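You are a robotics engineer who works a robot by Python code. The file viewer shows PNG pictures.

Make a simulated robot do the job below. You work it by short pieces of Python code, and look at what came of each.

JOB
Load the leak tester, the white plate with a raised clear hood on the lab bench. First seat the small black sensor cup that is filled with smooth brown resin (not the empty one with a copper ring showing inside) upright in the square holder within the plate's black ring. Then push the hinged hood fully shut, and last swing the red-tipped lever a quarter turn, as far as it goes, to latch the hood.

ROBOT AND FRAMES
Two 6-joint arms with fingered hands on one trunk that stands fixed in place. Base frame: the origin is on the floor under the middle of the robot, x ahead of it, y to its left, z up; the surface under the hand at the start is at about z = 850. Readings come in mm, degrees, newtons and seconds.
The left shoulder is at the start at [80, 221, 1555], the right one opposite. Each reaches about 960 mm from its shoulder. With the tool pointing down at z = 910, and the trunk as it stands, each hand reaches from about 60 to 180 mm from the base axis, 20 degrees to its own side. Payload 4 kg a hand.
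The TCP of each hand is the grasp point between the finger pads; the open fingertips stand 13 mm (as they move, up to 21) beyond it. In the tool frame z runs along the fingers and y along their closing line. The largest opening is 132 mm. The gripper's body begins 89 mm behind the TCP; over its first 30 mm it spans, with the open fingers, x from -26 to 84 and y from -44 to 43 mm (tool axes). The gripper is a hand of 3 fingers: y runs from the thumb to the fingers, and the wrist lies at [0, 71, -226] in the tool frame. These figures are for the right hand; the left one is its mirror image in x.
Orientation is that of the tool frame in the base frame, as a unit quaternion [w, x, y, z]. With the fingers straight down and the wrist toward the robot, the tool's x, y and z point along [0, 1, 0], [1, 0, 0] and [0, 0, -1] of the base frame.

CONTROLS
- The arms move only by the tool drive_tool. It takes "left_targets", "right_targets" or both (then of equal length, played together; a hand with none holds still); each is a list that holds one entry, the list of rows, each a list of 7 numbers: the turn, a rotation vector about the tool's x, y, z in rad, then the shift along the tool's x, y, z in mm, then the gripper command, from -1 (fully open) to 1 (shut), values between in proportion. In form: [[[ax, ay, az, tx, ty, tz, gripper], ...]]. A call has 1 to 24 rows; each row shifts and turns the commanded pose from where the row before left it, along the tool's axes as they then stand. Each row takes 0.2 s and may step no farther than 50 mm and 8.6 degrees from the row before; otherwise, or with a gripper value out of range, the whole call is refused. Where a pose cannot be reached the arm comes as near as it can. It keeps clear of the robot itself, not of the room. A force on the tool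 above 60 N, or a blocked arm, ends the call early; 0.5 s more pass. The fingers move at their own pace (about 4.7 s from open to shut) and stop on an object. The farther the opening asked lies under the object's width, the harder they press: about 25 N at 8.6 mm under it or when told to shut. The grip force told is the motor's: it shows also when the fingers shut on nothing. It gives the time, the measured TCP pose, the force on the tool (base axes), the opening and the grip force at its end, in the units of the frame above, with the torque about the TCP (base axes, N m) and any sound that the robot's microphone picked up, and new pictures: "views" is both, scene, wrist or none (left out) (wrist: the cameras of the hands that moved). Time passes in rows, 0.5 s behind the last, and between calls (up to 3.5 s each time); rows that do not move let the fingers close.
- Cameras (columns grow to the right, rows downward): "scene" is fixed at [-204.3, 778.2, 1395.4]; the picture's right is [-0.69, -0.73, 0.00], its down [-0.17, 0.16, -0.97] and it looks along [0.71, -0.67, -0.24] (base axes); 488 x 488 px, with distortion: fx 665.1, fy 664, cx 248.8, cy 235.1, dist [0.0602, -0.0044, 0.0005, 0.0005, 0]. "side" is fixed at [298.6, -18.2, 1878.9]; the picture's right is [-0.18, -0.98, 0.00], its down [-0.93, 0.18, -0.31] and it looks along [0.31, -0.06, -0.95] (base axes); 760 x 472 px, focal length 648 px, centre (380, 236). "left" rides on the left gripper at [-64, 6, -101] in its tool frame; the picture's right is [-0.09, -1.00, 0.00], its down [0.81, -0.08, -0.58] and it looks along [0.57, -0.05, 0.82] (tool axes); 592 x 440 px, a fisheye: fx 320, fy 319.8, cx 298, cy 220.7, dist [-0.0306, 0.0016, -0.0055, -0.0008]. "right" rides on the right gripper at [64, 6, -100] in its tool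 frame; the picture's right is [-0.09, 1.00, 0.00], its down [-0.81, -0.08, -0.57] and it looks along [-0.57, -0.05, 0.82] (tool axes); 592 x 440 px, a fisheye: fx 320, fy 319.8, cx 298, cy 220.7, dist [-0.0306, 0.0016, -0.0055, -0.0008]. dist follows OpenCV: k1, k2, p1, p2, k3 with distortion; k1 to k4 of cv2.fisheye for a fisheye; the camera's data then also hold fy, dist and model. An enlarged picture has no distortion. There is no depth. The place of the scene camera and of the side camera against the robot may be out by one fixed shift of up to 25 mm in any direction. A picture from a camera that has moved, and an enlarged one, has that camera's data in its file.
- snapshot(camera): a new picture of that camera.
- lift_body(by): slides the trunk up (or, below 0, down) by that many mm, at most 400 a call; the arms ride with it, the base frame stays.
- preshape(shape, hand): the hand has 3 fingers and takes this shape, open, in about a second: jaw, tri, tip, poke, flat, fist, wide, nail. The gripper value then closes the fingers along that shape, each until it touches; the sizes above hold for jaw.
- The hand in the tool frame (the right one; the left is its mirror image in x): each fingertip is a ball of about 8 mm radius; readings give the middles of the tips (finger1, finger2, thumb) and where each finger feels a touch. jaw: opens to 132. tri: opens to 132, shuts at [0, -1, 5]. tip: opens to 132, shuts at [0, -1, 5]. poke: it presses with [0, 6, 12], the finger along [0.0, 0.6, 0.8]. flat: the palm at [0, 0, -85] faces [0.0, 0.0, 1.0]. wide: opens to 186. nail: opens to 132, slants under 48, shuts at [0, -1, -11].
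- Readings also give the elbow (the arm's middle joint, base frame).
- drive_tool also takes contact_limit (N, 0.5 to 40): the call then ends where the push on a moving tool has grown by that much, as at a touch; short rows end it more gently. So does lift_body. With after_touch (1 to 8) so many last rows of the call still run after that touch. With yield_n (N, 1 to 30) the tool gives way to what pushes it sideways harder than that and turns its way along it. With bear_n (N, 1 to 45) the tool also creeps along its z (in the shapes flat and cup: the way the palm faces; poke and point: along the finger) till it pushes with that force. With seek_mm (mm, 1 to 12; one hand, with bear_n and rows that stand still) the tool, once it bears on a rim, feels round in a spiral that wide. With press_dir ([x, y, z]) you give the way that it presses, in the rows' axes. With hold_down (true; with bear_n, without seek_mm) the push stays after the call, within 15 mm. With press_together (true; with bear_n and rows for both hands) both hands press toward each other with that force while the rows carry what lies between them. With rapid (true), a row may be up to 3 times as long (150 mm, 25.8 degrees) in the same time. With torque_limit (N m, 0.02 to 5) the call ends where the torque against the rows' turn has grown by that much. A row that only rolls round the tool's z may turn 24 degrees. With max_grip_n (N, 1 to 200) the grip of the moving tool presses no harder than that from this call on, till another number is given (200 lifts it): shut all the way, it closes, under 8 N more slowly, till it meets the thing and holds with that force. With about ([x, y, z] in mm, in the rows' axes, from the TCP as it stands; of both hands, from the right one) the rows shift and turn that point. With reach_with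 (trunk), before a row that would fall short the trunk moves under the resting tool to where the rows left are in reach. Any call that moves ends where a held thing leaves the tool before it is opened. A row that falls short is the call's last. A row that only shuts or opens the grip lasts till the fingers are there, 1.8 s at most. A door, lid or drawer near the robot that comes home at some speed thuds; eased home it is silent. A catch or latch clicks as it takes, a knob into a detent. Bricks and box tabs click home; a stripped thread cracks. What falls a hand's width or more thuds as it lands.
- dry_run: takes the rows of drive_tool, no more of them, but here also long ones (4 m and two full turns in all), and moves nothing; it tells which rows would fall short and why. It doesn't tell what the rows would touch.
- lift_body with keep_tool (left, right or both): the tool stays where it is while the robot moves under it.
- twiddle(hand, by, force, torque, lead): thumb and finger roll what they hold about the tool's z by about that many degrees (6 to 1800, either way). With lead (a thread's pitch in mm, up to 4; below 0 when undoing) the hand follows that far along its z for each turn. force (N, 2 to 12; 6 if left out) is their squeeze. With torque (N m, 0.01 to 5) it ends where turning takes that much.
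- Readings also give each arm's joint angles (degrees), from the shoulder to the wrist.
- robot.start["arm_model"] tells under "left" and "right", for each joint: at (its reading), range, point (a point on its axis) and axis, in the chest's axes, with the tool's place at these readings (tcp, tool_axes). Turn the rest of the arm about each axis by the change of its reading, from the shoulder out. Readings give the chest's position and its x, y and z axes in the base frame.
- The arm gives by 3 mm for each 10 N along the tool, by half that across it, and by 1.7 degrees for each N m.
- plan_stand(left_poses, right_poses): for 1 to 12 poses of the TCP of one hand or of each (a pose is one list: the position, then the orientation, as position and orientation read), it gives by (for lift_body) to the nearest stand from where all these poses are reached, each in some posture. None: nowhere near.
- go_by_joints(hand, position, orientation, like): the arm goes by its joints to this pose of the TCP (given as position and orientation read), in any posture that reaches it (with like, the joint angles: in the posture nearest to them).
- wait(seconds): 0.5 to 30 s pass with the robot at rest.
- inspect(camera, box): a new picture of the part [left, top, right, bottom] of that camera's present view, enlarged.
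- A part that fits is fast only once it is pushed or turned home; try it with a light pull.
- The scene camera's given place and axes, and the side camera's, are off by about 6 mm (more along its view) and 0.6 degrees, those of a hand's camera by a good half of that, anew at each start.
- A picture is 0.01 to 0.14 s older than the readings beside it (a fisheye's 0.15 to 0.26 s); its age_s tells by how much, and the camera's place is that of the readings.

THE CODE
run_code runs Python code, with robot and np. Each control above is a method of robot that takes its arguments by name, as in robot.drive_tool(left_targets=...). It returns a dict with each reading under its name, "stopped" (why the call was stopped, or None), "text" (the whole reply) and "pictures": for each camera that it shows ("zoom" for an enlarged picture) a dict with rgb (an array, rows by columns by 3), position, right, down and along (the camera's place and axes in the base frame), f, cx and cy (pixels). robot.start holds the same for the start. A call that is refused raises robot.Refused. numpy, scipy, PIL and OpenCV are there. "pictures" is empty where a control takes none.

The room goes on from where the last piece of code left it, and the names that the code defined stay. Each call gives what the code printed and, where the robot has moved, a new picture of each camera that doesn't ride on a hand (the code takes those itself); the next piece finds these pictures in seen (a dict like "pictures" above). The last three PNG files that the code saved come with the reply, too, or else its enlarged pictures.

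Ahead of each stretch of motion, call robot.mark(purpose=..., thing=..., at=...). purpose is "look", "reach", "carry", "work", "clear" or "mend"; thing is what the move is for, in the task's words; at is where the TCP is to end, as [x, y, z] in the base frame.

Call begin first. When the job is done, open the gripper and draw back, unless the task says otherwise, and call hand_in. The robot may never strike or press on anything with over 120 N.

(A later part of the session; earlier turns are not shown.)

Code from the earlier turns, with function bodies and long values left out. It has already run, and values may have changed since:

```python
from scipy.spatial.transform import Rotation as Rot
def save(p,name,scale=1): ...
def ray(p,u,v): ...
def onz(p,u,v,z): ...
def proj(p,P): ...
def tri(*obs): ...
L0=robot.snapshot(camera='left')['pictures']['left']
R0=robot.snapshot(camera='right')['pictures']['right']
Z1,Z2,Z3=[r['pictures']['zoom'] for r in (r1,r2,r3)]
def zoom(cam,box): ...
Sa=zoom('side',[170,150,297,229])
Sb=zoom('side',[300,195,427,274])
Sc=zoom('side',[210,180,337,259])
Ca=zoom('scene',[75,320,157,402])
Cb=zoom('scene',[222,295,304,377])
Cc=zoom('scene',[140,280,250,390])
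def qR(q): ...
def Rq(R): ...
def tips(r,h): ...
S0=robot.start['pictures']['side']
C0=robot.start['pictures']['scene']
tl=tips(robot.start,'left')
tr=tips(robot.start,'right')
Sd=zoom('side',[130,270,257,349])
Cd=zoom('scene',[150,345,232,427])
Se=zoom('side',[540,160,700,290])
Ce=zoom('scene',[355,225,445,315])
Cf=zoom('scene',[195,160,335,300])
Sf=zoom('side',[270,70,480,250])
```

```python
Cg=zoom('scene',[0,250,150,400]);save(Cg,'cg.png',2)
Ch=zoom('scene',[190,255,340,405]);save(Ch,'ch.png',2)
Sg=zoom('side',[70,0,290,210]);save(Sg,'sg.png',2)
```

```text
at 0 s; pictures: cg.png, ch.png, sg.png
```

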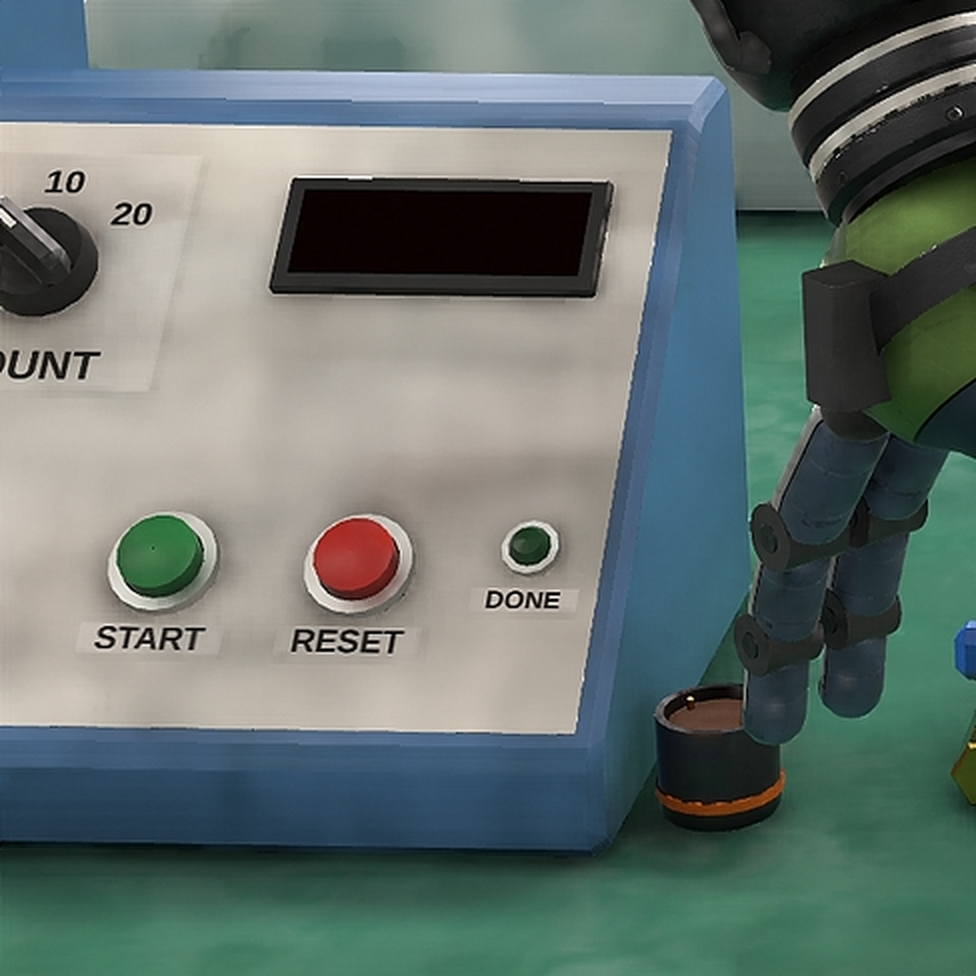

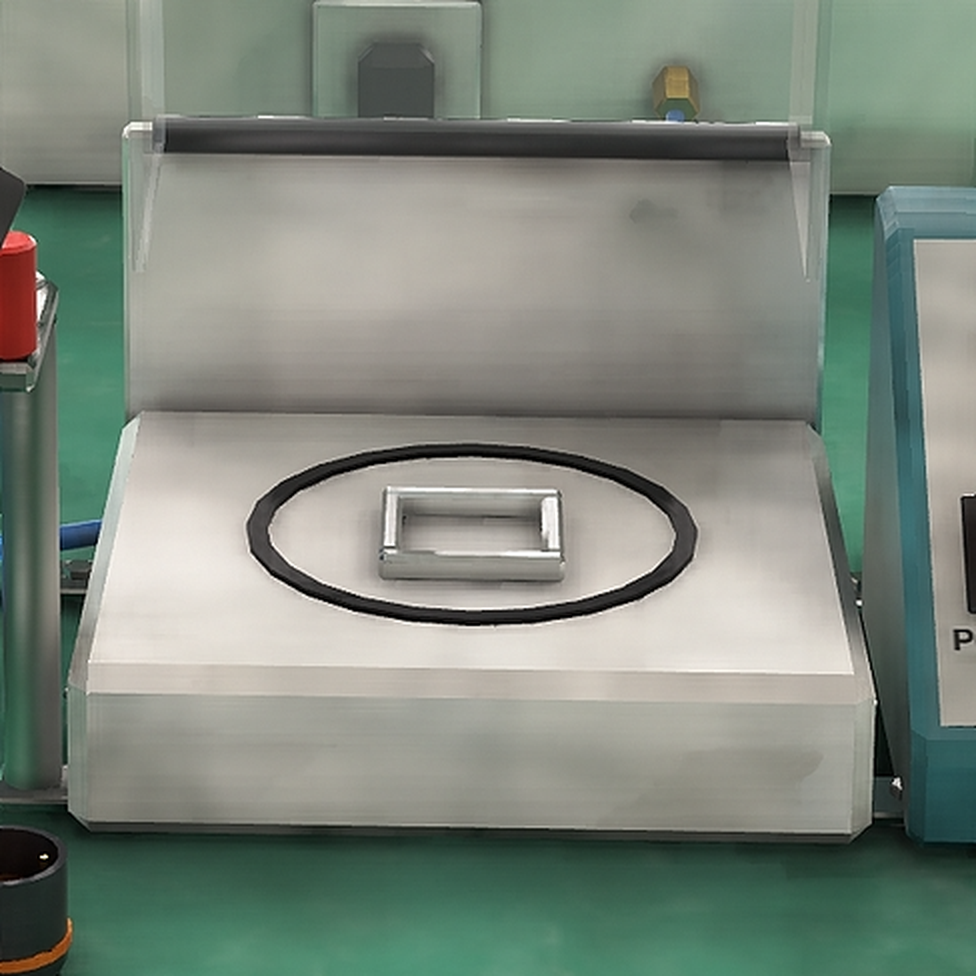

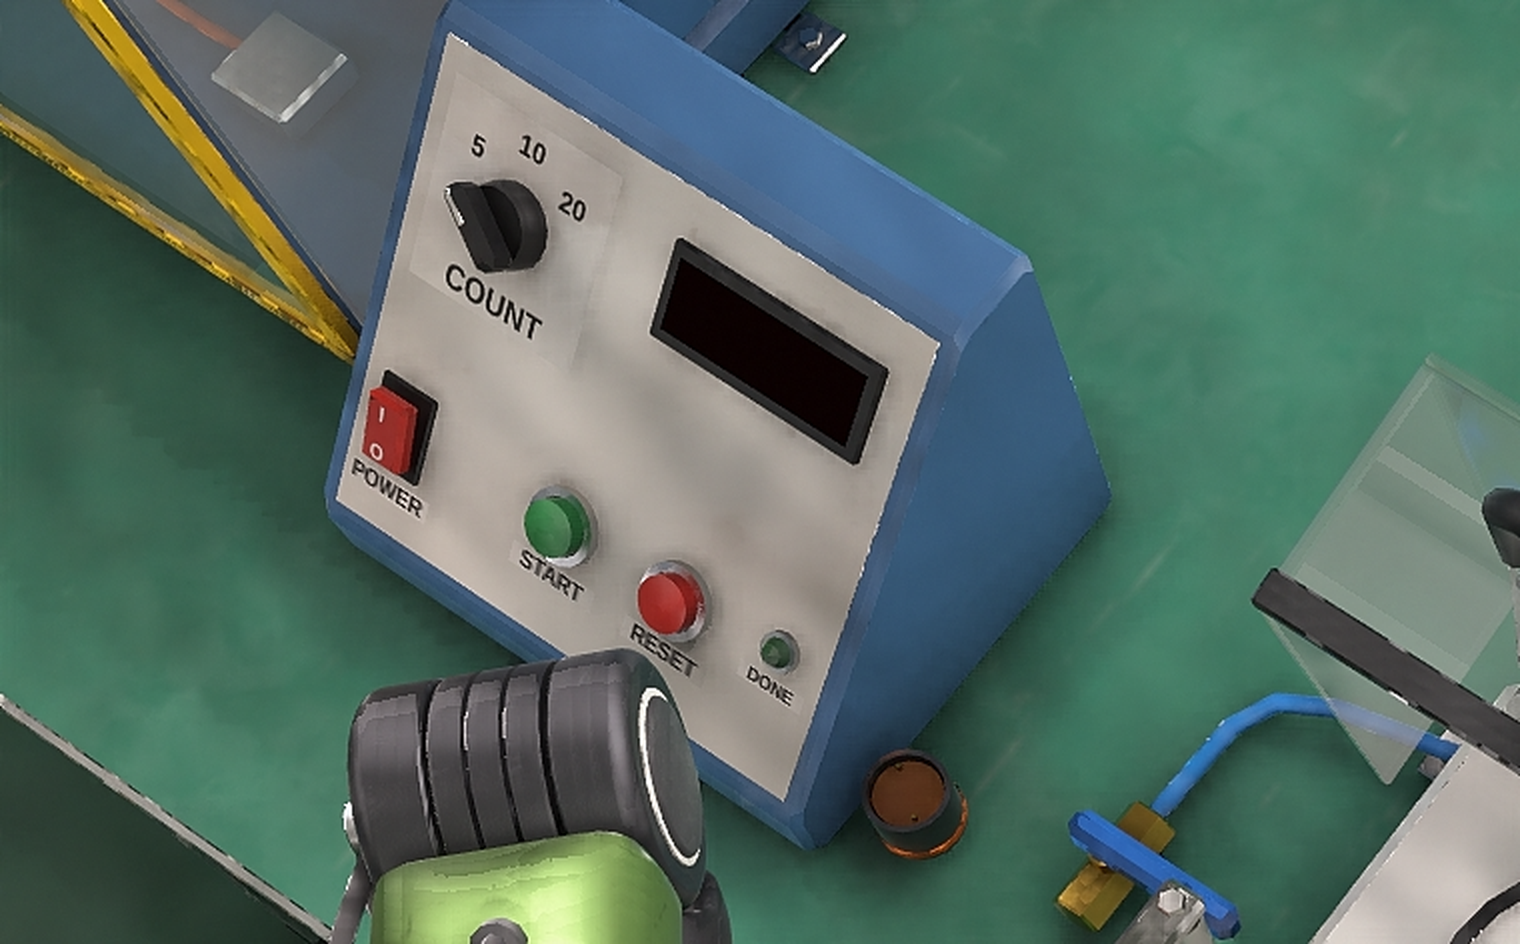

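```python
from scipy.optimize import least_squares
OBS=[];PRI={}
def ob(name,cam,p,u,v,s=1,sig=None):
    # sig in radians
    OBS.append((name,cam,p,u/s,v/s,sig or (0.0005 if cam in('scene','side') else 0.005)))
def corr(p,x):
    q=dict(p);B=np.array([p['right'],p['down'],p['along']]).T
    B2=B@Rot.from_rotvec(x[3:6]).as_matrix()
    q['position']=np.array(p['position'])+B@x[:3];q['right'],q['down'],q['along']=B2.T
    return q
CAMS=['scene','side','left','right']
CX={c:np.zeros(6) for c in CAMS};PT={}
EXTRA=[]
def solve(verbose=True):
    global CX,PT
    names=sorted({o[0] for o in OBS});ix={n:i for i,n in enumerate(names)}
    pre=[]
    for n,c,p,u,v,sig in OBS:
        o,d=ray(p,u,v);B=np.array([p['right'],p['down'],p['along']]).T
        pre.append((ix[n],CAMS.index(c),o,B,np.linalg.solve(B,d),sig))
    P0=[]
    for n in names:
        if n in PRI: P0.append(PRI[n][0])
        elif n in PT: P0.append(PT[n])
        else: P0.append(tri(*[(o[2],o[3],o[4]) for o in OBS if o[0]==n])[0])
    x0=np.concatenate([np.zeros(27),np.array(P0,float).ravel()])
    Bs=[np.array([p['right'],p['down'],p['along']]).T for p in (C0,S0)]
    def res(x,det=False):
        cx=x[:24].reshape(4,6);sh=x[24:27];P=x[27:].reshape(-1,3);r=[];dd=[]
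        Rs=[Rot.from_rotvec(c[3:]/1000).as_matrix() for c in cx]
        for i,c,o,B,dc,sig in pre:
            w=P[i]-(o+B@cx[c,:3]);L=np.linalg.norm(w);e=w/L-B@Rs[c]@dc
            r.append(e/sig);dd.append(e*L)
        if det: return dd
        r.append(sh/12)
        for c in (0,1):
            r.append((cx[c,:3]-Bs[c].T@sh)/np.array([3.5,3.5,6]));r.append(cx[c,3:]/6.5)
        for c in (2,3):
            r.append(cx[c,:3]/2.2);r.append(cx[c,3:]/4)
        for n,(v,s) in PRI.items():
            if n in ix: r.append((P[ix[n]]-v)/s)
        D={n:P[i] for n,i in ix.items()}
        for f in EXTRA: r.append(np.atleast_1d(f(D)))
        return np.concatenate(r)
    s=least_squares(res,x0,loss='soft_l1',f_scale=2)
    x=s.x
    for i,c in enumerate(CAMS):
        CX[c]=np.concatenate([x[6*i:6*i+3],x[6*i+3:6*i+6]/1000]); print(c,x[6*i:6*i+3].round(1),np.degrees(CX[c][3:]).round(2))
    print('shift',x[24:27].round(1),'cost',round(s.cost,1))
    PT={n:x[27+3*i:30+3*i] for n,i in ix.items()}
    cov=np.sqrt(np.diag(np.linalg.pinv(s.jac.T@s.jac)))
    dd=res(x,True)
    if verbose:
        for n,i in ix.items():
            print(n,PT[n].round(1),'sd',cov[27+3*i:30+3*i].round(1),[(o[1],round(float(np.linalg.norm(d)),1)) for o,d in zip(OBS,dd) if o[0]==n], (PT[n]-PRI[n][0]).round(1) if n in PRI else '')
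for i,n in enumerate(['f1','f2','th']):
    PRI['l0'+n]=(tl[i],1.2);PRI['r0'+n]=(tr[i],1.2)
ob('l0f1','scene',Ca,670,425,2);ob('l0f2','scene',Ca,530,472,2);ob('l0th','scene',Cd,385,517,2);ob('l0th','side',Sd,382,361,1,.001)
ob('r0f1','side',Se,197,96,1,.0015);ob('r0th','side',Se,320,418,1,.0015);ob('r0f2','scene',Ce,204,603,2);ob('r0f1','scene',Ce,134,626,2,.001)
ob('l0f1','left',L0,228,335,2,.008);ob('l0f2','left',L0,249,431,2,.008);ob('l0th','left',L0,945,440,2,.008)
ob('r0f1','right',R0,935,318,2,.008);ob('r0f2','right',R0,919,408,2,.008);ob('r0th','right',R0,280,421,2,.008)
ob('cup','side',Sa,256,153);ob('cup','scene',Ca,424,461,2,.0007);ob('cup','left',L0,35,180,2)
ob('pinA','side',Sa,243,121);ob('pinA','scene',Ca,376,445,2)
for i,(a,b) in enumerate([((359,108),(327,416)),((516,208),(642,421)),((413,353),(648,538)),((254,250),(315,533))]):
    ob('h%d'%i,'side',Sb,*a,1,.0008);ob('h%d'%i,'scene',Cb,*b,2,.0008)
ob('red','side',Sc,222,243);ob('red','scene',Cc,452,107,2)
ob('bolt','side',Sc,367,122);ob('bolt','scene',Cc,483,160,2,.001)
ob('cup2','side',Sd,700,35);ob('cup2','scene',Cd,475,495,2,.0007)
ob('panTR','side',Sg,939,345,2);ob('panTR','scene',Cg,672,130,2)
ob('panBR','side',Sg,785,801,2);ob('panBR','scene',Cg,576,734,2);ob('panBR','left',L0,41,305,2)
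ob('dispTL','side',Sg,683,255,2);ob('dispTL','scene',Cg,304,192,2)
ob('dispBR','side',Sg,845,447,2);ob('dispBR','scene',Cg,578,277,2)
ob('plFL','side',Sc,427,366);ob('plFL','scene',Ch,90,661,2)
ob('plFR','side',Z2,392,441,1,.001);ob('plFR','scene',Ch,853,674,2)
ob('plBL','side',Sf,621,432,2,.001);ob('plBL','scene',Ch,141,411,2)
ob('stripR','side',Sf,1018,779,2,.001);ob('stripR','scene',Cf,876,317,2,.001)
ob('hoodLowL','side',Sf,470,547,2,.001);ob('hoodLowL','scene',Cf,113,950,2,.001)
ob('hoodLowR','side',Sf,1031,907,2,.001);ob('hoodLowR','scene',Cf,836,960,2,.001)
ob('hoodTopR','side',Sf,1217,470,2,.001);ob('hoodTopR','scene',Cf,855,228,2,.003)
ob('wallTR','side',Sf,1236,665,2,.001);ob('wallTR','scene',Cf,850,812,2,.001)
ob('lcdTL','side',Z2,545,378,1,.001);ob('lcdTL','scene',Ce,48,812,2)
ob('lcdTR','side',Z2,660,458,1,.001);ob('lcdTR','scene',Ce,686,822,2)
EXTRA=[lambda D:(D['plFL'][2]-D['plFR'][2])/0.5,lambda D:(D['plFL'][2]-D['plBL'][2])/0.7]
solve()
```

```text
scene [-2.1 -4.   7. ] [-0.27  0.19 -0.18]
side [  0.7 -11.8 -10.3] [ 0.14 -0.05 -0.11]
left [ 0.7 -0.4  1.2] [ 0.04 -0.03  0.04]
right [-0.3  4.1 -5.8] [-0.07 -0.02  0.03]
shift [ 7.7 -2.9  5. ] cost 17.5
bolt [ 679.5   72.8 1003.4] sd [1.3 1.  1.6] [('side', 0.2), ('scene', 1.0)] 
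cup [793.7 177.5 881.6] sd [1.6 1.  1.5] [('side', 0.1), ('scene', 0.2), ('left', 0.8)] 
cup2 [608.6 141.2 881.8] sd [1.2 0.9 1.3] [('side', 0.0), ('scene', 0.0)] 
dispBR [878.8 165.1 985.2] sd [1.7 1.1 1.4] [('side', 0.0), ('scene', 0.0)] 
dispTL [ 955.   210.5 1003. ] sd [1.9 1.3 1.6] [('side', 0.1), ('scene', 0.1)] 
h0 [670.9 -55.3 909.6] sd [1.4 1.2 1.5] [('side', 0.2), ('scene', 0.3)] 
h1 [635.2 -91.7 909.2] sd [1.3 1.2 1.6] [('side', 0.1), ('scene', 0.2)] 
h2 [600.2 -57.2 909.7] sd [1.2 1.2 1.5] [('side', 0.1), ('scene', 0.1)] 
h3 [636.4 -20.5 909.9] sd [1.3 1.1 1.5] [('side', 0.2), ('scene', 0.2)] 
hoodLowL [720.1  -2.6 977.5] sd [1.6 1.3 1.7] [('side', 0.6), ('scene', 0.9)] 
hoodLowR [ 581.4 -141.7  977.3] sd [1.4 1.4 1.8] [('side', 0.1), ('scene', 0.1)] 
hoodTopR [ 619.8 -180.7 1170.4] sd [2.5 1.9 4.3] [('side', 0.1), ('scene', 3.3)] 
l0f1 [676.2 209.1 936.2] sd [0.9 0.8 0.8] [('scene', 0.0), ('left', 0.4)] [ 0.5 -0.1  0.2]
l0f2 [675.8 232.2 936.3] sd [0.9 0.8 0.9] [('scene', 0.2), ('left', 0.5)] [ 0.5 -0.6  0.9]
l0th [525.1 220.6 936.9] sd [0.9 0.8 0.8] [('scene', 0.3), ('side', 1.7), ('left', 0.5)] [-1.   0.1 -0.4]
lcdTL [ 517.5 -193.5  977.2] sd [1.3 1.5 1.3] [('side', 0.7), ('scene', 0.3)] 
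lcdTR [ 437.4 -267.4  978.4] sd [1.3 1.7 1.5] [('side', 0.4), ('scene', 0.2)] 
panBR [794.4 221.6 887.7] sd [1.5 1.  1.3] [('side', 0.1), ('scene', 0.2), ('left', 0.5)] 
panTR [ 892.2  123.1 1017.9] sd [1.7 1.1 1.4] [('side', 0.3), ('scene', 0.5)] 
pinA [804.  179.8 881.9] sd [1.6 1.1 1.4] [('side', 0.2), ('scene', 0.2)] 
plBL [783.7 -55.7 902.3] sd [1.6 1.3 1.1] [('side', 0.7), ('scene', 0.3)] 
plFL [649.3  76.9 902.4] sd [1.1 0.9 1. ] [('side', 0.0), ('scene', 0.0)] 
plFR [502.1 -68.6 902.4] sd [1.3 1.4 1. ] [('side', 2.2), ('scene', 0.6)] 
r0f1 [ 642.8 -389.4  937.9] sd [0.9 1.  1. ] [('side', 1.2), ('scene', 0.5), ('right', 0.7)] [-0.   0.  -0.4]
r0f2 [ 642.7 -412.7  937.4] sd [1. 1. 1.] [('scene', 0.1), ('right', 0.5)] [-0.4  0.3 -0.5]
r0th [ 494.4 -401.7  938.3] sd [1.  1.  1.2] [('side', 1.3), ('right', 1.3)] [ 0.6  0.3 -1. ]
red [ 643.8  107.7 1031.3] sd [1.2 1.  1.1] [('side', 0.0), ('scene', 0.0)] 
stripR [ 556.3 -120.5 1162.5] sd [1.7 1.6 1.7] [('side', 0.1), ('scene', 0.2)] 
wallTR [ 637.4 -212.   991.4] sd [1.5 1.6 1.9] [('side', 0.1), ('scene', 0.2)]
at 0 s; pictures: none, as the robot has not moved
```

```python
H=np.mean([PT['h%d'%i] for i in range(4)],0);H[2]=0
ang=np.radians(-45.0);V=np.array([np.cos(ang),np.sin(ang),0]);Zv=np.array([0,0,1.]);U=np.cross(V,Zv)
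BM=np.array([U,V,Zv])
def toB(P): return (np.array(P)-H)@BM.T
def frB(p): return H+np.array(p,float)@BM
for n in PT: print(n,toB(PT[n]).round(1))
cs=lambda p:corr(p,CX['side']);cc=lambda p:corr(p,CX['scene']);cl=lambda p:corr(p,CX['left'])
def onplane(p,u,v,ax,val):
    o,d=ray(p,u,v);o=toB(o);d=BM@d;return o+d*(val-o[ax])/d[ax]
def triB(*o):
    P,e=tri(*o);return toB(P).round(1),e
print('box side bottom', [onplane(cs(Sa),*q,2,856).round(1) for q in [(150,226),(335,0)]],onplane(cs(Sg),555,249,2,856))
print('box fr corner',triB((cs(Sa),147,228),(cc(Ca),222/2,703/2)),triB((cs(Sa),119,184),(cc(Ca),218/2,577/2)))
print('box back top',triB((cs(Sg),1032/2,272/2),(cc(Cg),728/2,90/2)))
c=toB(PT['cup'])
print('cup rim side',[ (onplane(cs(Sa),*q,2,c[2])-c).round(1) for q in [(195,155),(316,151),(256,99),(256,208)]])
print('cup front top/bottom',onplane(cc(Ca),410/2,507/2,1,c[1]-17.5),onplane(cc(Ca),412/2,688/2,1,c[1]-17.5))
c2=toB(PT['cup2'])
print('cup2 front top/bottom',onplane(cc(Cd),475/2,551/2,1,c2[1]-17.5),onplane(cc(Cd),475/2,743/2,1,c2[1]-17.5))
print('holder inner',[onplane(cs(Sb),*q,2,908).round(1) for q in [(366,134),(490,214),(408,330),(283,249)]])
print('valve handle',triB((cs(Sc),243,15),(cc(Cc),80/2,585/2)),triB((cs(Sc),447,140),(cc(Cc),415/2,590/2)))
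print('hinge',triB((cs(Sf),625/2,315/2),(cc(Cf),135/2,805/2)),triB((cs(Sf),1200/2,655/2),(cc(Cf),817/2,813/2)))
```

```text
bolt [-122.2  -60.2 1003.4]
cup [-277.   -53.5  881.6]
cup2 [-120.4 -158.7  881.8]
dispBR [-328.4   15.4  985.2]
dispTL [-414.4   37.2 1003. ]
h0 [-25.5  24.3 909.6]
h1 [ 25.5  24.8 909.2]
h2 [ 25.8 -24.3 909.7]
h3 [-25.8 -24.7 909.9]
hoodLowL [-97.6  21.9 977.5]
hoodLowR [ 98.8  22.1 977.3]
hoodTopR [  99.2   76.8 1170.4]
l0f1 [-216.2 -158.9  936.2]
l0f2 [-232.3 -175.5  936.3]
l0th [-117.5 -273.9  936.9]
lcdTL [180.7  13.6 977.2]
lcdTR [289.6   9.2 978.4]
panBR [-308.6  -84.2  887.7]
panTR [-308.1   54.7 1017.9]
pinA [-285.9  -47.8  881.9]
plBL [-105.   104.3  902.3]
plFL [-103.7  -84.5  902.4]
plFR [103.2 -85.7 902.4]
r0f1 [230.6 240.6 937.9]
r0f2 [247.1 257.1 937.4]
r0th [344.2 144.4 938.3]
red [-121.6 -110.1 1031.3]
stripR [ 101.6  -10.6 1162.5]
wallTR [109.  111.4 991.4]
box side bottom [array([-300. ,  -83.4,  856. ]), array([-301.1,    3.2,  856. ])] [-302.488   96.444  856.   ]
box fr corner (array([-301.1,  -84.3,  855.8]), [0.7, 0.7]) (array([-303.5,  -81.9,  876.3]), [1.8, 1.8])
box back top (array([-300.2,   95.6, 1018.1]), [0.8, 0.8])
cup rim side [array([-13.9, -10.2,   0. ]), array([13.6, 10.2, -0. ]), array([-10.6,  13.1,  -0. ]), array([ 10.7, -13.1,   0. ])]
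cup front top/bottom [-275.122  -70.956  882.33 ] [-276.215  -70.956  852.485]
cup2 front top/bottom [-118.422 -176.224  882.153] [-118.937 -176.224  852.883]
holder inner [array([-20.2,  19.7, 908. ]), array([ 20.3,  19.8, 908. ]), array([ 20.7, -19.4, 908. ]), array([-19.8, -19.7, 908. ])]
valve handle (array([-210.1,  -30.6,  897.5]), [0.5, 0.5]) (array([-140.6,  -28.2,  896.5]), [0.0, 0.0])
hinge (array([-98.1, 102.7, 993.7]), [0.3, 0.3]) (array([ 99. , 107.9, 992.1]), [0.1, 0.1])
at 0 s; pictures: none, as the robot has not moved
```

```python
AM=robot.start['arm_model']['left'];last=robot.start
def FK(q,r=None):
    r=r or last
    Cp=np.array(r['chest position']);CA=np.array(r['chest axes']).T
    R=np.eye(3);t=np.zeros(3);pts=[];axs=[]
    for i in range(7):
        a=np.array(AM['axis'][i]);p=np.array(AM['point'][i])
        pts.append(Cp+CA@(R@p+t));axs.append(CA@R@a)
        if i==2: continue
        Ri=Rot.from_rotvec(a/np.linalg.norm(a)*np.radians(q[i]-AM['at'][i])).as_matrix()
        t=t+R@(p-Ri@p);R=R@Ri
    return Cp+CA@(R@np.array(AM['tcp'])+t),CA@R@np.array(AM['tool_axes']).T,pts,axs
def IK(P,R,q0):
    idx=[0,1,3,4,5,6]
    def f(x):
        q=np.zeros(7);q[idx]=x;p,r,_,_=FK(q)
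        return np.concatenate([p-P,200*Rot.from_matrix(r@R.T).as_rotvec()])
    s=least_squares(f,np.array(q0)[idx]);q=np.zeros(7);q[idx]=s.x
    return q,np.linalg.norm(s.fun)
def ori(yaw,ty=0,tx=0):
    # yaw: heading of tool y; ty: body leans toward tool +x; tx: body leans toward tool +y
    y=np.array([np.cos(np.radians(yaw)),np.sin(np.radians(yaw)),0]);z=-Zv;x=np.cross(y,z)
    return np.array([x,y,z]).T@Rot.from_euler('YX',[-ty,tx],degrees=True).as_matrix()
def seg(a,b,r,n=8): return [(np.array(a)+(np.array(b)-np.array(a))*t,r) for t in np.linspace(0,1,n)]
def body(P,R,q,op):
    T=lambda p:P+R@np.array(p,float);o=op/2+8;S={}
    for nm,x in(('fA',-12),('fB',12)):
        S[nm]=seg(T([x,o,5]),T([x,o+6,-22]),8.5,4)+seg(T([x,o+6,-22]),T([x,max(o+8,35),-45]),11,3)+seg(T([x,max(o+8,35),-45]),T([x,30,-88]),12,4)
    S['th']=seg(T([0,-o,4]),T([0,-o-6,-22]),9,4)+seg(T([0,-o-6,-22]),T([0,-max(o+8,35),-45]),12,3)+seg(T([0,-max(o+8,35),-45]),T([0,-30,-88]),13,4)
    S['palm']=seg(T([0,-18,-110]),T([0,18,-110]),30,3)+seg(T([0,0,-135]),T([0,50,-200]),33,4)
    S['cam']=seg(T([-30,6,-112]),T([-72,6,-110]),18,3)
    _,_,pts,axs=FK(q);w=pts[5]
    S['wrist']=seg(w-axs[5]*22,w+axs[5]*22,46,3)
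    S['fore']=seg(w,pts[4],42,8);S['elbow']=seg(pts[3]-axs[3]*25,pts[3]+axs[3]*25,70,3)
    return S
HV,HZ=107.,992.
def dbox(p,lo,hi):
    d=np.maximum(np.array(lo)-p,p-np.array(hi));return np.linalg.norm(np.maximum(d,0))+min(d.max(),0)
def dseg(p,a,b,r):
    a=np.array(a,float);b=np.array(b,float);t=np.clip((p-a)@(b-a)/((b-a)@(b-a)),0,1);return np.linalg.norm(p-a-t*(b-a))-r
def world(p,phi=80,lev=0):
    D={}
    sl=((p[2]-888)*139-(p[1]+86)*130)/np.hypot(139,130)
    D['bluebox']=max(dbox(p,[-550,-95,850],[-300,102,1026]),np.hypot(max(sl,0),max(p[0]+300,0)) if max(sl,p[0]+300)>0 else -1)
    D['table']=p[2]-852;D['plate']=dbox(p,[-110,-91,850],[110,125,902.4]);D['back']=dbox(p,[-110,107,850],[110,127,993])
    D['teal']=dbox(p,[120,-95,850],[350,70,1000])
    D['valve']=dbox(p,[-215,-60,850],[-135,-5,900]);D['cup2']=dseg(p,[-120,-159,852],[-120,-159,875],20)
    k=np.array([-122+50*np.sin(np.radians(lev)),-60-50*np.cos(np.radians(lev))])
    D['lever']=min(dseg(p,[-122,-60,850],[-122,-60,997],9),dseg(p,[-122,-60,998],[*k,998],10),dseg(p,[*k,998],[*k,1027],8))
    f=np.radians(phi);dv,dz=p[1]-HV,p[2]-HZ
    h=np.array([p[0],-dv*np.cos(f)+dz*np.sin(f),dv*np.sin(f)+dz*np.cos(f)])
    D['hood']=min(dbox(h,[-101,0,-3],[101,186,2]),dbox(h,[-102,180,-89],[102,189,2]),dbox(h,[-101,0,-89],[-96,186,2]),dbox(h,[96,0,-89],[101,186,2]),dbox(h,[-52,186,-58],[52,228,-38]))
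    return D
def clear(P,R,q,op,phi=80,lev=0,n=3,extra=None):
    out={};B=body(P,R,q,op)
    if extra: B.update(extra)
    for nm,S in B.items():
        for c,r in S:
            for w,d in world(toB(c),phi,lev).items():
                out[(nm,w)]=min(out.get((nm,w),1e9),d-r)
    return [(a+'-'+b,int(round(d))) for (a,b),d in sorted(out.items(),key=lambda kv:kv[1])[:n]]
q0=np.array(last['left_joint angles']);print(FK(q0)[0],FK(q0)[2][3])
CUP=PT['cup'].copy()
for yaw,ty in[(135,20),(143,20),(143,15),(150,20)]:
    R=ori(yaw,ty);P=CUP+[0,0,-8]-R[:,2]*5
    q,e=IK(P,R,[0,40,0,40,40,-60,100]);print(yaw,ty,q.round(),round(e,1),clear(P,R,q,56,n=6))
    q,e=IK(P,R,[0,40,0,40,-40,-60,-100]);print(yaw,ty,q.round(),round(e,1))
for yaw,ty in[(135,20),(110,20),(90,20),(70,20),(90,15),(90,10)]:
    R=ori(yaw,ty);P=frB([0,0,932.4-8])-R[:,2]*5
    q,e=IK(P,R,q);print('place',yaw,ty,q.round(),round(e,1),clear(P,R,q,56,n=6))
```

```text
[598.317 221.405 942.746] [ 345.923  221.433 1287.969]
135 20 [ -4.  46.   0.  12.  52. -17.  87.] 41.4 [('fA-bluebox', 3), ('fB-table', 9), ('th-table', 14), ('th-bluebox', 14), ('fA-table', 17), ('fB-bluebox', 26)]
135 20 [  -4.   46.    0.   12. -128.   17.  -93.] 41.4
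143 20 [ -6.  46.   0.  12.  40. -12. 105.] 43.3 [('fA-bluebox', 8), ('fB-table', 9), ('th-bluebox', 9), ('th-table', 14), ('fA-table', 17), ('fB-bluebox', 31)]
143 20 [  -6.   46.    0.   12. -140.   12.  -76.] 43.2
143 15 [ -4.  46.   0.  12.  44. -16. 103.] 46.5 [('fA-bluebox', 8), ('th-bluebox', 9), ('fB-table', 10), ('th-table', 14), ('fA-table', 16), ('palm-bluebox', 30)]
143 15 [  -4.   46.    0.   12. -136.   16.  -77.] 46.4
150 20 [ -6.  46.   0.  12.  19.  -9. 130.] 45.9 [('th-bluebox', 5), ('fB-table', 9), ('fA-bluebox', 13), ('th-table', 14), ('fA-table', 17), ('fB-valve', 28)]
150 20 [  -6.   46.    0.   12. -161.    9.  -50.] 45.9
place 135 20 [ -32.   66.    0.  -30. -137.  -10.  -65.] 0.0 [('wrist-hood', -2), ('fB-plate', 9), ('palm-hood', 12), ('th-plate', 14), ('fA-plate', 18), ('fore-hood', 18)]
place 110 20 [ -27.   68.    0.  -35. -237.  -17.   12.] 0.0 [('fB-plate', 9), ('th-plate', 14), ('fA-plate', 18), ('palm-hood', 24), ('wrist-hood', 28), ('th-hood', 41)]
place 90 20 [ -23.   67.    0.  -34. -269.  -29.   24.] 0.0 [('fB-plate', 9), ('th-plate', 14), ('fA-plate', 18), ('wrist-hood', 30), ('palm-hood', 31), ('th-hood', 40)]
place 70 20 [ -20.   65.    0.  -27. -290.  -43.   27.] 0.0 [('fB-plate', 9), ('th-plate', 14), ('fA-plate', 18), ('wrist-hood', 25), ('th-hood', 39), ('palm-hood', 43)]
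place 90 15 [ -23.   67.    0.  -29. -282.  -32.   40.] 0.0 [('fB-plate', 10), ('th-plate', 14), ('wrist-hood', 15), ('fA-plate', 17), ('palm-hood', 35), ('fore-hood', 38)]
place 90 10 [ -22.   65.    0.  -23. -293.  -36.   54.] 0.0 [('wrist-hood', 2), ('fB-plate', 11), ('th-plate', 14), ('fA-plate', 16), ('palm-hood', 23), ('fore-hood', 24)]
at 0 s; pictures: none, as the robot has not moved
```

```python
def IK(P,R,q0):
    idx=[0,1,3,4,5,6]
    def f(x):
        q=np.zeros(7);q[idx]=x;p,r,_,_=FK(q)
        return np.concatenate([p-P,200*Rot.from_matrix(r@R.T).as_rotvec()])
    x0=np.array(q0,float)[idx];x0[2]=max(x0[2],20)
    s=least_squares(f,x0,bounds=([-400,-400,12,-400,-400,-400],[400]*6));q=np.zeros(7);q[idx]=s.x
    return q,np.linalg.norm(s.fun)
def hoodpt(phi,r,n,u=0):
    f=np.radians(phi);return frB([u,HV-r*np.cos(f)+n*np.sin(f),HZ+r*np.sin(f)+n*np.cos(f)])
def fake(drop):
    r=dict(robot.start);r['chest position']=np.array(robot.start['chest position'])-[0,0,drop];return r
for drop in (130,160,200):
    last=fake(drop);print('drop',drop);q=[0,40,0,40,40,-60,100]
    K=[('grasp',CUP+[0,0,-3],ori(143,20),56,80,0),('lift',CUP+[0,0,100],ori(143,20),34,80,0),('place',frB([0,0,929]),ori(100,20),56,80,0),
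       ('h80',hoodpt(80,220,-48),ori(135,0,35),30,80,0),('h40',hoodpt(40,220,-48),ori(135,0,45),30,40,0),('h0',hoodpt(0,220,-48),ori(135,0,55),30,0,0),
       ('lev0',frB([-122,-110,1022]),ori(60),40,0,0),('lev90',frB([-72,-60,1022]),ori(140),40,0,90)]
    for n,P,R,op,phi,lv in K:
        q,e=IK(P,R,q);print(' ',n,q.round(),round(e,1),'elb',FK(q)[2][3].round(),clear(P,R,q,op,phi,lv,n=7))
last=robot.start
print(robot.plan_stand(left_poses=[list(map(float,P))+Rq(R) for n,P,R,*_ in K])['text'])
```

```text
drop 130
  grasp [ -6.  42.   0.  40.  10. -39. 136.] 0.0 elb [ 358.  193. 1173.] [('fA-bluebox', 7), ('th-bluebox', 8), ('fB-table', 9), ('th-table', 14), ('fA-table', 17), ('fB-bluebox', 29), ('wrist-lever', 32)]
  lift [ -6.  40.   0.  61.   7. -58. 140.] 0.0 elb [ 350.  194. 1163.] [('th-bluebox', 23), ('fA-bluebox', 57), ('fB-bluebox', 58), ('wrist-hood', 71), ('fB-valve', 81), ('palm-bluebox', 91), ('th-valve', 94)]
  place [-25.  22.   0.  82.  24. -67. 116.] 0.0 elb [ 240.  146. 1092.] [('fB-plate', 9), ('th-plate', 14), ('fA-plate', 18), ('palm-hood', 27), ('wrist-hood', 39), ('th-hood', 41), ('fore-hood', 49)]
  h80 [-20.  28.   0. 110.  26. -67. 162.] 0.0 elb [ 279.  149. 1113.] [('fA-hood', 0), ('fB-hood', 0), ('th-hood', 4), ('palm-hood', 69), ('cam-hood', 82), ('wrist-hood', 175), ('fore-hood', 182)]
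  h40 [-11.   1.   0. 123.  47. -50. 142.] 0.0 elb [ 121.  214. 1050.] [('th-hood', 4), ('fB-hood', 5), ('fA-hood', 5), ('palm-hood', 72), ('cam-hood', 85), ('fA-lever', 104), ('fB-teal', 124)]
  h0 [ -7.  -9.   0. 100.  97. -38.  85.] 0.0 elb [  56.  224. 1049.] [('th-hood', -2), ('fB-hood', 3), ('fA-hood', 3), ('fB-plate', 28), ('fA-plate', 28), ('th-plate', 49), ('fA-table', 62)]
  lev0 [  -5.   40.    0.   71.   43. -122.   85.] 0.0 elb [ 348.  198. 1161.] [('th-lever', 11), ('fA-lever', 14), ('fB-lever', 14), ('th-hood', 23), ('fA-hood', 52), ('fB-hood', 60), ('palm-lever', 67)]
  lev90 [-15.  28.   0.  91.  16. -82. 158.] 0.0 elb [ 284.  166. 1113.] [('th-lever', 11), ('fA-lever', 14), ('fB-lever', 14), ('th-hood', 15), ('fB-hood', 15), ('fA-hood', 16), ('palm-lever', 67)]
drop 160
  grasp [ -6.  41.   0.  48.   9. -46. 138.] 0.0 elb [ 351.  193. 1135.] [('fA-bluebox', 7), ('th-bluebox', 8), ('fB-table', 9), ('th-table', 14), ('fA-table', 17), ('fB-bluebox', 29), ('wrist-lever', 31)]
  lift [ -6.  41.   0.  65.   7. -62. 141.] 0.0 elb [ 353.  193. 1137.] [('th-bluebox', 23), ('fA-bluebox', 57), ('fB-bluebox', 58), ('wrist-hood', 71), ('fB-valve', 81), ('palm-bluebox', 91), ('th-valve', 94)]
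  place [-25.  23.   0.  86.  23. -72. 118.] 0.0 elb [ 244.  144. 1065.] [('fB-plate', 9), ('th-plate', 14), ('fA-plate', 18), ('palm-hood', 27), ('wrist-hood', 40), ('th-hood', 41), ('fore-hood', 49)]
  h80 [-20.  32.   0. 111.  25. -71. 164.] 0.0 elb [ 295.  143. 1096.] [('fA-hood', 0), ('fB-hood', 0), ('th-hood', 4), ('palm-hood', 69), ('cam-hood', 82), ('elbow-table', 174), ('wrist-hood', 176)]
  h40 [-11.   3.   0. 126.  44. -54. 147.] 0.0 elb [ 136.  211. 1023.] [('th-hood', 4), ('fB-hood', 5), ('fA-hood', 5), ('palm-hood', 72), ('cam-hood', 85), ('elbow-table', 101), ('fA-lever', 104)]
  h0 [ -7. -10.   0. 105.  91. -38.  93.] 0.0 elb [  55.  224. 1019.] [('th-hood', -2), ('fB-hood', 3), ('fA-hood', 3), ('fB-plate', 28), ('fA-plate', 28), ('th-plate', 49), ('fA-table', 62)]
  lev0 [  -5.   41.    0.   74.   45. -125.   88.] 0.0 elb [ 355.  197. 1138.] [('th-lever', 11), ('fA-lever', 14), ('fB-lever', 14), ('th-hood', 23), ('fA-hood', 52), ('fB-hood', 60), ('palm-lever', 67)]
  lev90 [-15.  30.   0.  93.  16. -86. 159.] 0.0 elb [ 295.  163. 1091.] [('th-lever', 11), ('fA-lever', 14), ('fB-lever', 14), ('th-hood', 15), ('fB-hood', 15), ('fA-hood', 16), ('palm-lever', 67)]
drop 200
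  grasp [ -6.  40.   0.  56.   8. -53. 139.] 0.0 elb [ 349.  194. 1092.] [('fA-bluebox', 7), ('th-bluebox', 8), ('fB-table', 9), ('th-table', 14), ('fA-table', 17), ('fB-bluebox', 29), ('wrist-lever', 31)]
  lift [ -6.  43.   0.  69.   7. -68. 141.] 0.0 elb [ 360.  193. 1105.] [('th-bluebox', 23), ('fA-bluebox', 57), ('fB-bluebox', 58), ('wrist-hood', 71), ('fB-valve', 81), ('palm-bluebox', 91), ('th-valve', 94)]
  place [-25.  25.   0.  90.  23. -77. 121.] 0.0 elb [ 253.  140. 1030.] [('fB-plate', 9), ('th-plate', 14), ('fA-plate', 18), ('palm-hood', 27), ('wrist-hood', 40), ('th-hood', 41), ('fore-hood', 49)]
  h80 [-20.  36.   0. 112.  25. -76. 167.] 0.0 elb [ 317.  135. 1075.] [('fA-hood', 0), ('fB-hood', 0), ('th-hood', 4), ('palm-hood', 69), ('cam-hood', 82), ('elbow-table', 153), ('wrist-hood', 176)]
  h40 [-11.   7.   0. 129.  41. -59. 153.] 0.0 elb [161. 206. 987.] [('th-hood', 4), ('fB-hood', 5), ('fA-hood', 5), ('elbow-table', 65), ('palm-hood', 72), ('cam-hood', 85), ('fA-lever', 104)]
  h0 [ -7.  -9.   0. 112.  82. -38. 104.] 0.0 elb [ 57. 224. 979.] [('th-hood', -2), ('fB-hood', 3), ('fA-hood', 3), ('fB-plate', 28), ('fA-plate', 28), ('th-plate', 49), ('elbow-table', 57)]
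  lev0 [  -5.   44.    0.   76.   48. -128.   93.] 0.0 elb [ 365.  197. 1110.] [('th-lever', 11), ('fA-lever', 14), ('fB-lever', 14), ('th-hood', 23), ('fA-hood', 52), ('fB-hood', 60), ('palm-lever', 67)]
  lev90 [-15.  33.   0.  95.  16. -91. 161.] 0.0 elb [ 310.  159. 1063.] [('th-lever', 11), ('fA-lever', 14), ('fB-lever', 14), ('th-hood', 15), ('fB-hood', 15), ('fA-hood', 16), ('palm-lever', 67)]
by: None
at 0 s; pictures: scene, side
```

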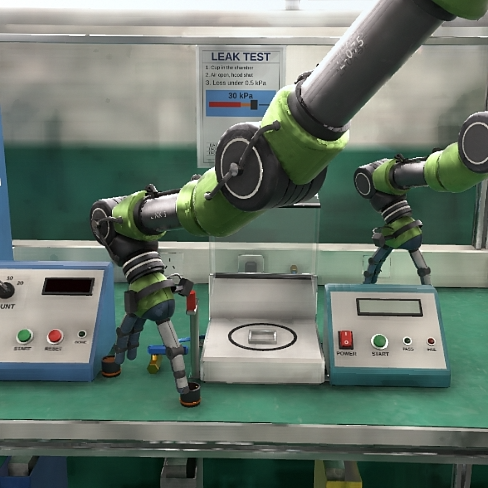

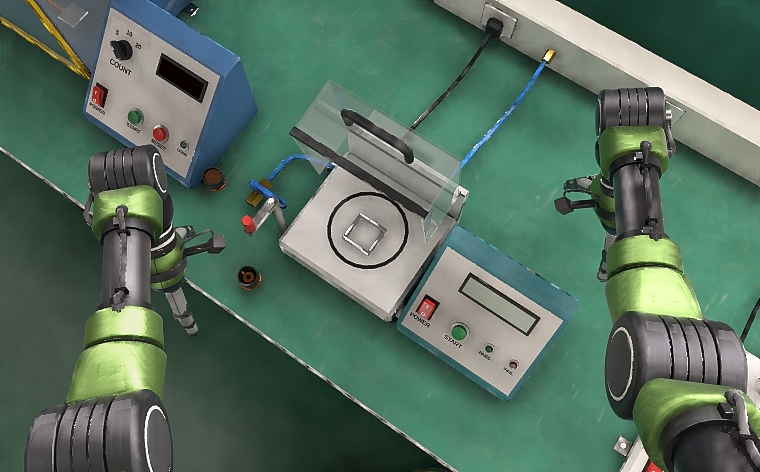

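```python
from scipy.spatial.transform import Slerp, RotationSpline
from scipy.interpolate import PchipInterpolator
def pose(r=None,h='left'):
    r=r or last; return np.array(r[h+'_position'],float),qR(r[h+'_orientation'])
def gv(op): return float(np.clip(1-2*op/132,-1,1))
def rows_of(P0,R0,path):
    rows=[]
    for P,R,g in path:
        rows.append([float(a) for a in (*Rot.from_matrix(R0.T@R).as_rotvec(),*(R0.T@(P-P0)),g)]);P0,R0=P,R
    return rows
def spline(keys,n,ease=0.6):
    # keys: (t,P,R,g)
    t=np.array([k[0] for k in keys],float);s=np.linspace(0,1,n+1)[1:]
    s=(1-ease)*s+ease*(3*s**2-2*s**3);s=t[0]+s*(t[-1]-t[0])
    Ps=PchipInterpolator(t,np.array([k[1] for k in keys]))(s)
    Rs=RotationSpline(t,Rot.from_matrix(np.array([k[2] for k in keys])))(s).as_matrix()
    gs=np.interp(s,t,[k[3] for k in keys])
    return list(zip(Ps,Rs,gs))
def check(path,phi=80,lev=0,op=None,every=1,cup=None,n=3):
    q=np.array(last['left_joint angles']);rows=np.array(rows_of(*pose(),path))
    print('max step',np.degrees(np.linalg.norm(rows[:,:3],axis=1).max()).round(1),np.linalg.norm(rows[:,3:6],axis=1).max().round(1))
    for i,(P,R,g) in enumerate(path):
        q,e=IK(P,R,q)
        if i%every==0 or i==len(path)-1:
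            ex={'cup':[(P+R@cup,22)]} if cup is not None else None
            print(i,toB(P).round(),q.round(),round(e,1),clear(P,R,q,op if op is not None else (1-g)*66,phi[i] if np.ndim(phi) else phi,lev[i] if np.ndim(lev) else lev,n=n,extra=ex))
RG=ori(143,20);PG=CUP+[0,0,-8]-RG[:,2]*5-RG[:,1]*1
P0,R0_=pose()
PH=PG+[0,0,175]+U*6
path=spline([(0,P0,R0_,-1),(0.5,(P0+PH)/2+[0,12,0],ori(72,0,14),gv(85)),(1,PH,RG,gv(54))],24,0.5)
check(path,every=2)
Pr,Rr=pose(h='right')
rpath=spline([(0,Pr,Rr,-1),(1,Pr+[0,0,130],ori(0,0,-26),-1)],24,0.5)
rl=rows_of(P0,R0_,path);rr=rows_of(Pr,Rr,rpath)
print(robot.dry_run(left_targets=[rl],right_targets=[rr])['text'])
```

```text
max step 7.7 11.6
0 [-175. -217.  944.] [   0.   43.    0.   29.    2. -113.    3.] 0.0 [('cam-lever', 31), ('fB-table', 77), ('fA-table', 78)]
2 [-182. -208.  951.] [   2.   52.    0.   12.    8. -106.    9.] 2.8 [('cam-lever', 32), ('fB-table', 82), ('fA-table', 82)]
4 [-192. -197.  959.] [   4.   53.    0.   12.   16. -106.   17.] 12.7 [('cam-lever', 50), ('th-cup2', 79), ('palm-lever', 84)]
6 [-202. -184.  969.] [   6.   54.    0.   12.   25. -105.   28.] 21.9 [('th-lever', 65), ('th-cup2', 80), ('cam-lever', 81)]
8 [-213. -169.  980.] [   7.   55.    0.   12.   34. -102.   39.] 27.0 [('th-lever', 44), ('th-cup2', 91), ('palm-lever', 94)]
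10 [-224. -153.  991.] [  9.  55.   0.  12.  43. -96.  50.] 24.5 [('th-lever', 39), ('palm-lever', 104), ('fA-bluebox', 106)]
12 [-234. -136. 1003.] [  9.  56.   0.  12.  49. -88.  60.] 13.1 [('th-lever', 53), ('fA-bluebox', 111), ('th-valve', 111)]
14 [-244. -119. 1015.] [  8.  49.   0.  28.  50. -83.  76.] 0.0 [('th-lever', 75), ('th-valve', 112), ('fA-bluebox', 116)]
16 [-252. -101. 1025.] [  5.  41.   0.  46.  45. -74.  93.] 0.0 [('th-lever', 95), ('th-bluebox', 99), ('th-valve', 118)]
18 [-259.  -84. 1035.] [  1.  38.   0.  54.  35. -65. 107.] 0.0 [('th-bluebox', 84), ('th-lever', 113), ('palm-hood', 118)]
20 [-264.  -69. 1044.] [ -2.  37.   0.  56.  24. -56. 121.] 0.0 [('th-bluebox', 74), ('palm-hood', 107), ('fB-lever', 113)]
22 [-268.  -57. 1051.] [ -5.  38.   0.  54.  12. -51. 134.] 0.0 [('th-bluebox', 68), ('palm-hood', 97), ('fB-lever', 112)]
23 [-269.  -52. 1053.] [ -7.  39.   0.  53.   8. -49. 139.] 0.0 [('th-bluebox', 66), ('palm-hood', 94), ('wrist-hood', 104)]
left hand would fall short: row 4, 5, 6, 7, 8, 9 (row 4: the arm is stretched; short by 8.0 mm and 5.0 degrees; another posture of the arm reaches the last pose; with reach_with the robot looks for a place from which the rows are in reach)
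right hand would fall short: row 2, 3, 4, 5, 6, 7, 8, 9, 10, 11, 12, 13, 14, 15, 16, 17, 18, 19, 21, 23 (row 2: joint 5 at its end (1 is at the shoulder); short by 3.0 mm and 0.0 degrees; no clear posture reaches the last pose from here; it does with the tool turned by [0.0, -15.0, 0.0] degrees about the base axes; with reach_with the robot looks for a place from which the rows are in reach)
left fingertips at the last pose, as now bent (base frame): [[736.0, 226.0, 1053.0], [722.0, 208.0, 1045.0], [848.0, 127.0, 1050.0]]
right fingertips at the last pose, as now bent (base frame): [[636.0, -387.0, 1102.0], [636.0, -411.0, 1102.0], [501.0, -399.0, 1037.0]]
at 0 s; pictures: scene, side
```

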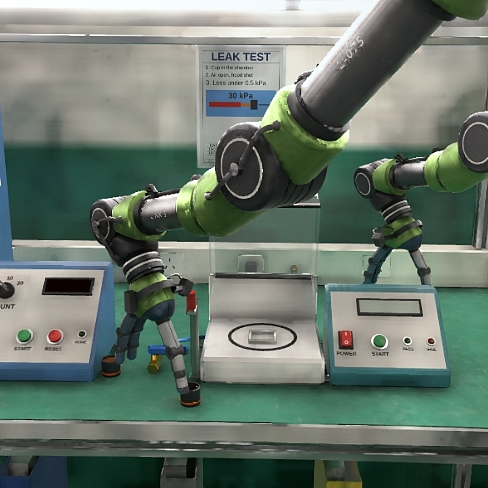

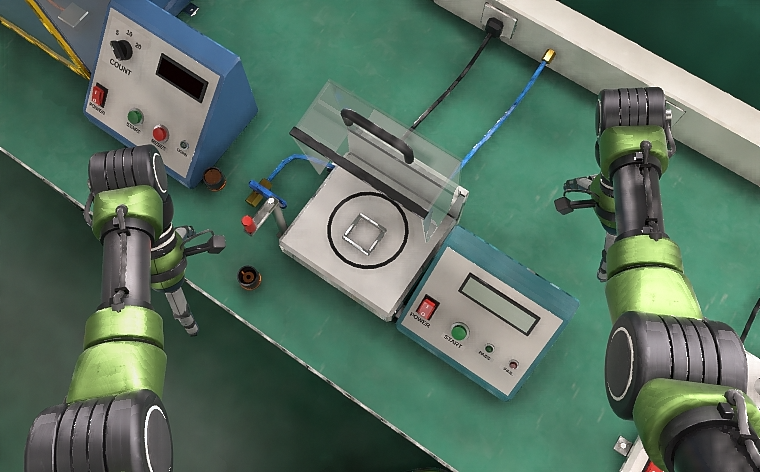

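```python
qa=np.array(last['left_joint angles']);qb,e=IK(PH,RG,[-7,39,0,53,8,-49,139])
d0=P0-FK(qa)[0]
path=[]
N=22
for s in np.linspace(0,1,N+1)[1:]:
    s=0.5*s+0.5*(3*s*s-2*s**3)
    p,R,_,_=FK(qa+(qb-qa)*s+np.array([4,0,0,0,18,0,0])*np.sin(np.pi*s))
    path.append((p+d0*(1-s),Rot.from_matrix(R).as_matrix(),gv(132-78*min(1,s*1.2))))
check(path,every=2)
rpath=spline([(0,Pr,Rr,-1),(1,Pr+[55,0,125],ori(0,0,-28),-1)],N,0.5)
rl=rows_of(P0,R0_,path);rr=rows_of(Pr,Rr,rpath)
print(robot.dry_run(left_targets=[rl],right_targets=[rr])['text'])
print('trunking',onplane(cs(S0),600,95,2,852),onplane(cs(S0),750,183,2,852),toB([700,-425,0]),toB([550,-400,0]))
print('teal back',onplane(cs(S0),580,302,2,1000))
```

```text
max step 8.8 13.3
0 [-178. -214.  941.] [   0.   40.    0.   35.    2. -113.    4.] 0.0 [('cam-lever', 28), ('th-table', 73), ('fA-table', 79)]
2 [-195. -198.  943.] [   0.   40.    0.   36.    6. -108.   13.] 0.0 [('cam-lever', 21), ('th-cup2', 67), ('th-table', 69)]
4 [-215. -182.  949.] [   1.   40.    0.   38.   11. -103.   25.] 0.0 [('cam-lever', 34), ('th-cup2', 50), ('palm-lever', 65)]
6 [-234. -166.  957.] [  1.  40.   0.  40.  16. -96.  39.] 0.0 [('th-lever', 50), ('th-cup2', 55), ('palm-lever', 56)]
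8 [-251. -153.  969.] [  1.  40.   0.  42.  20. -89.  54.] 0.0 [('th-lever', 39), ('palm-lever', 55), ('th-cup2', 81)]
10 [-262. -142.  982.] [  1.  40.   0.  44.  22. -82.  70.] 0.0 [('th-lever', 55), ('palm-lever', 63), ('th-valve', 75)]
12 [-269. -130.  995.] [ -0.  40.   0.  46.  22. -75.  85.] 0.0 [('th-lever', 78), ('palm-lever', 78), ('th-valve', 81)]
14 [-272. -115. 1009.] [ -2.  40.   0.  48.  19. -67. 100.] 0.0 [('th-bluebox', 76), ('palm-lever', 95), ('th-valve', 96)]
16 [-273.  -97. 1023.] [ -3.  39.   0.  50.  16. -61. 114.] 0.0 [('th-bluebox', 73), ('palm-hood', 109), ('palm-lever', 113)]
18 [-272.  -78. 1036.] [ -5.  39.   0.  51.  12. -55. 126.] 0.0 [('th-bluebox', 69), ('palm-hood', 101), ('wrist-hood', 112)]
20 [-270.  -60. 1048.] [ -6.  39.   0.  53.   9. -51. 136.] 0.0 [('th-bluebox', 67), ('palm-hood', 96), ('wrist-hood', 106)]
21 [-269.  -52. 1053.] [ -7.  39.   0.  53.   8. -49. 139.] 0.0 [('th-bluebox', 66), ('palm-hood', 94), ('wrist-hood', 104)]
right hand would fall short: row 2, 3, 4, 5, 6, 7, 8, 9, 10, 11, 12, 13, 14, 15, 16, 17, 18, 19, 20, 21, 22 (row 2: joint 5 at its end (1 is at the shoulder); short by 6.0 mm and 1.0 degrees; no clear posture reaches the last pose from here; it does with the tool turned by [9.0, -11.0, 5.0] degrees about the base axes; with reach_with the robot looks for a place from which the rows are in reach)
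left fingertips at the last pose, as now bent (base frame): [[736.0, 226.0, 1053.0], [723.0, 208.0, 1045.0], [848.0, 127.0, 1050.0]]
right fingertips at the last pose, as now bent (base frame): [[690.0, -387.0, 1099.0], [690.0, -411.0, 1099.0], [558.0, -399.0, 1030.0]]
trunking [189.564 475.973 852.   ] [487.361 469.737 852.   ] [215.325 306.287   0.   ] [303.714 182.543   0.   ]
teal back [ 326.482   63.951 1000.   ]
at 0 s; pictures: scene, side
```

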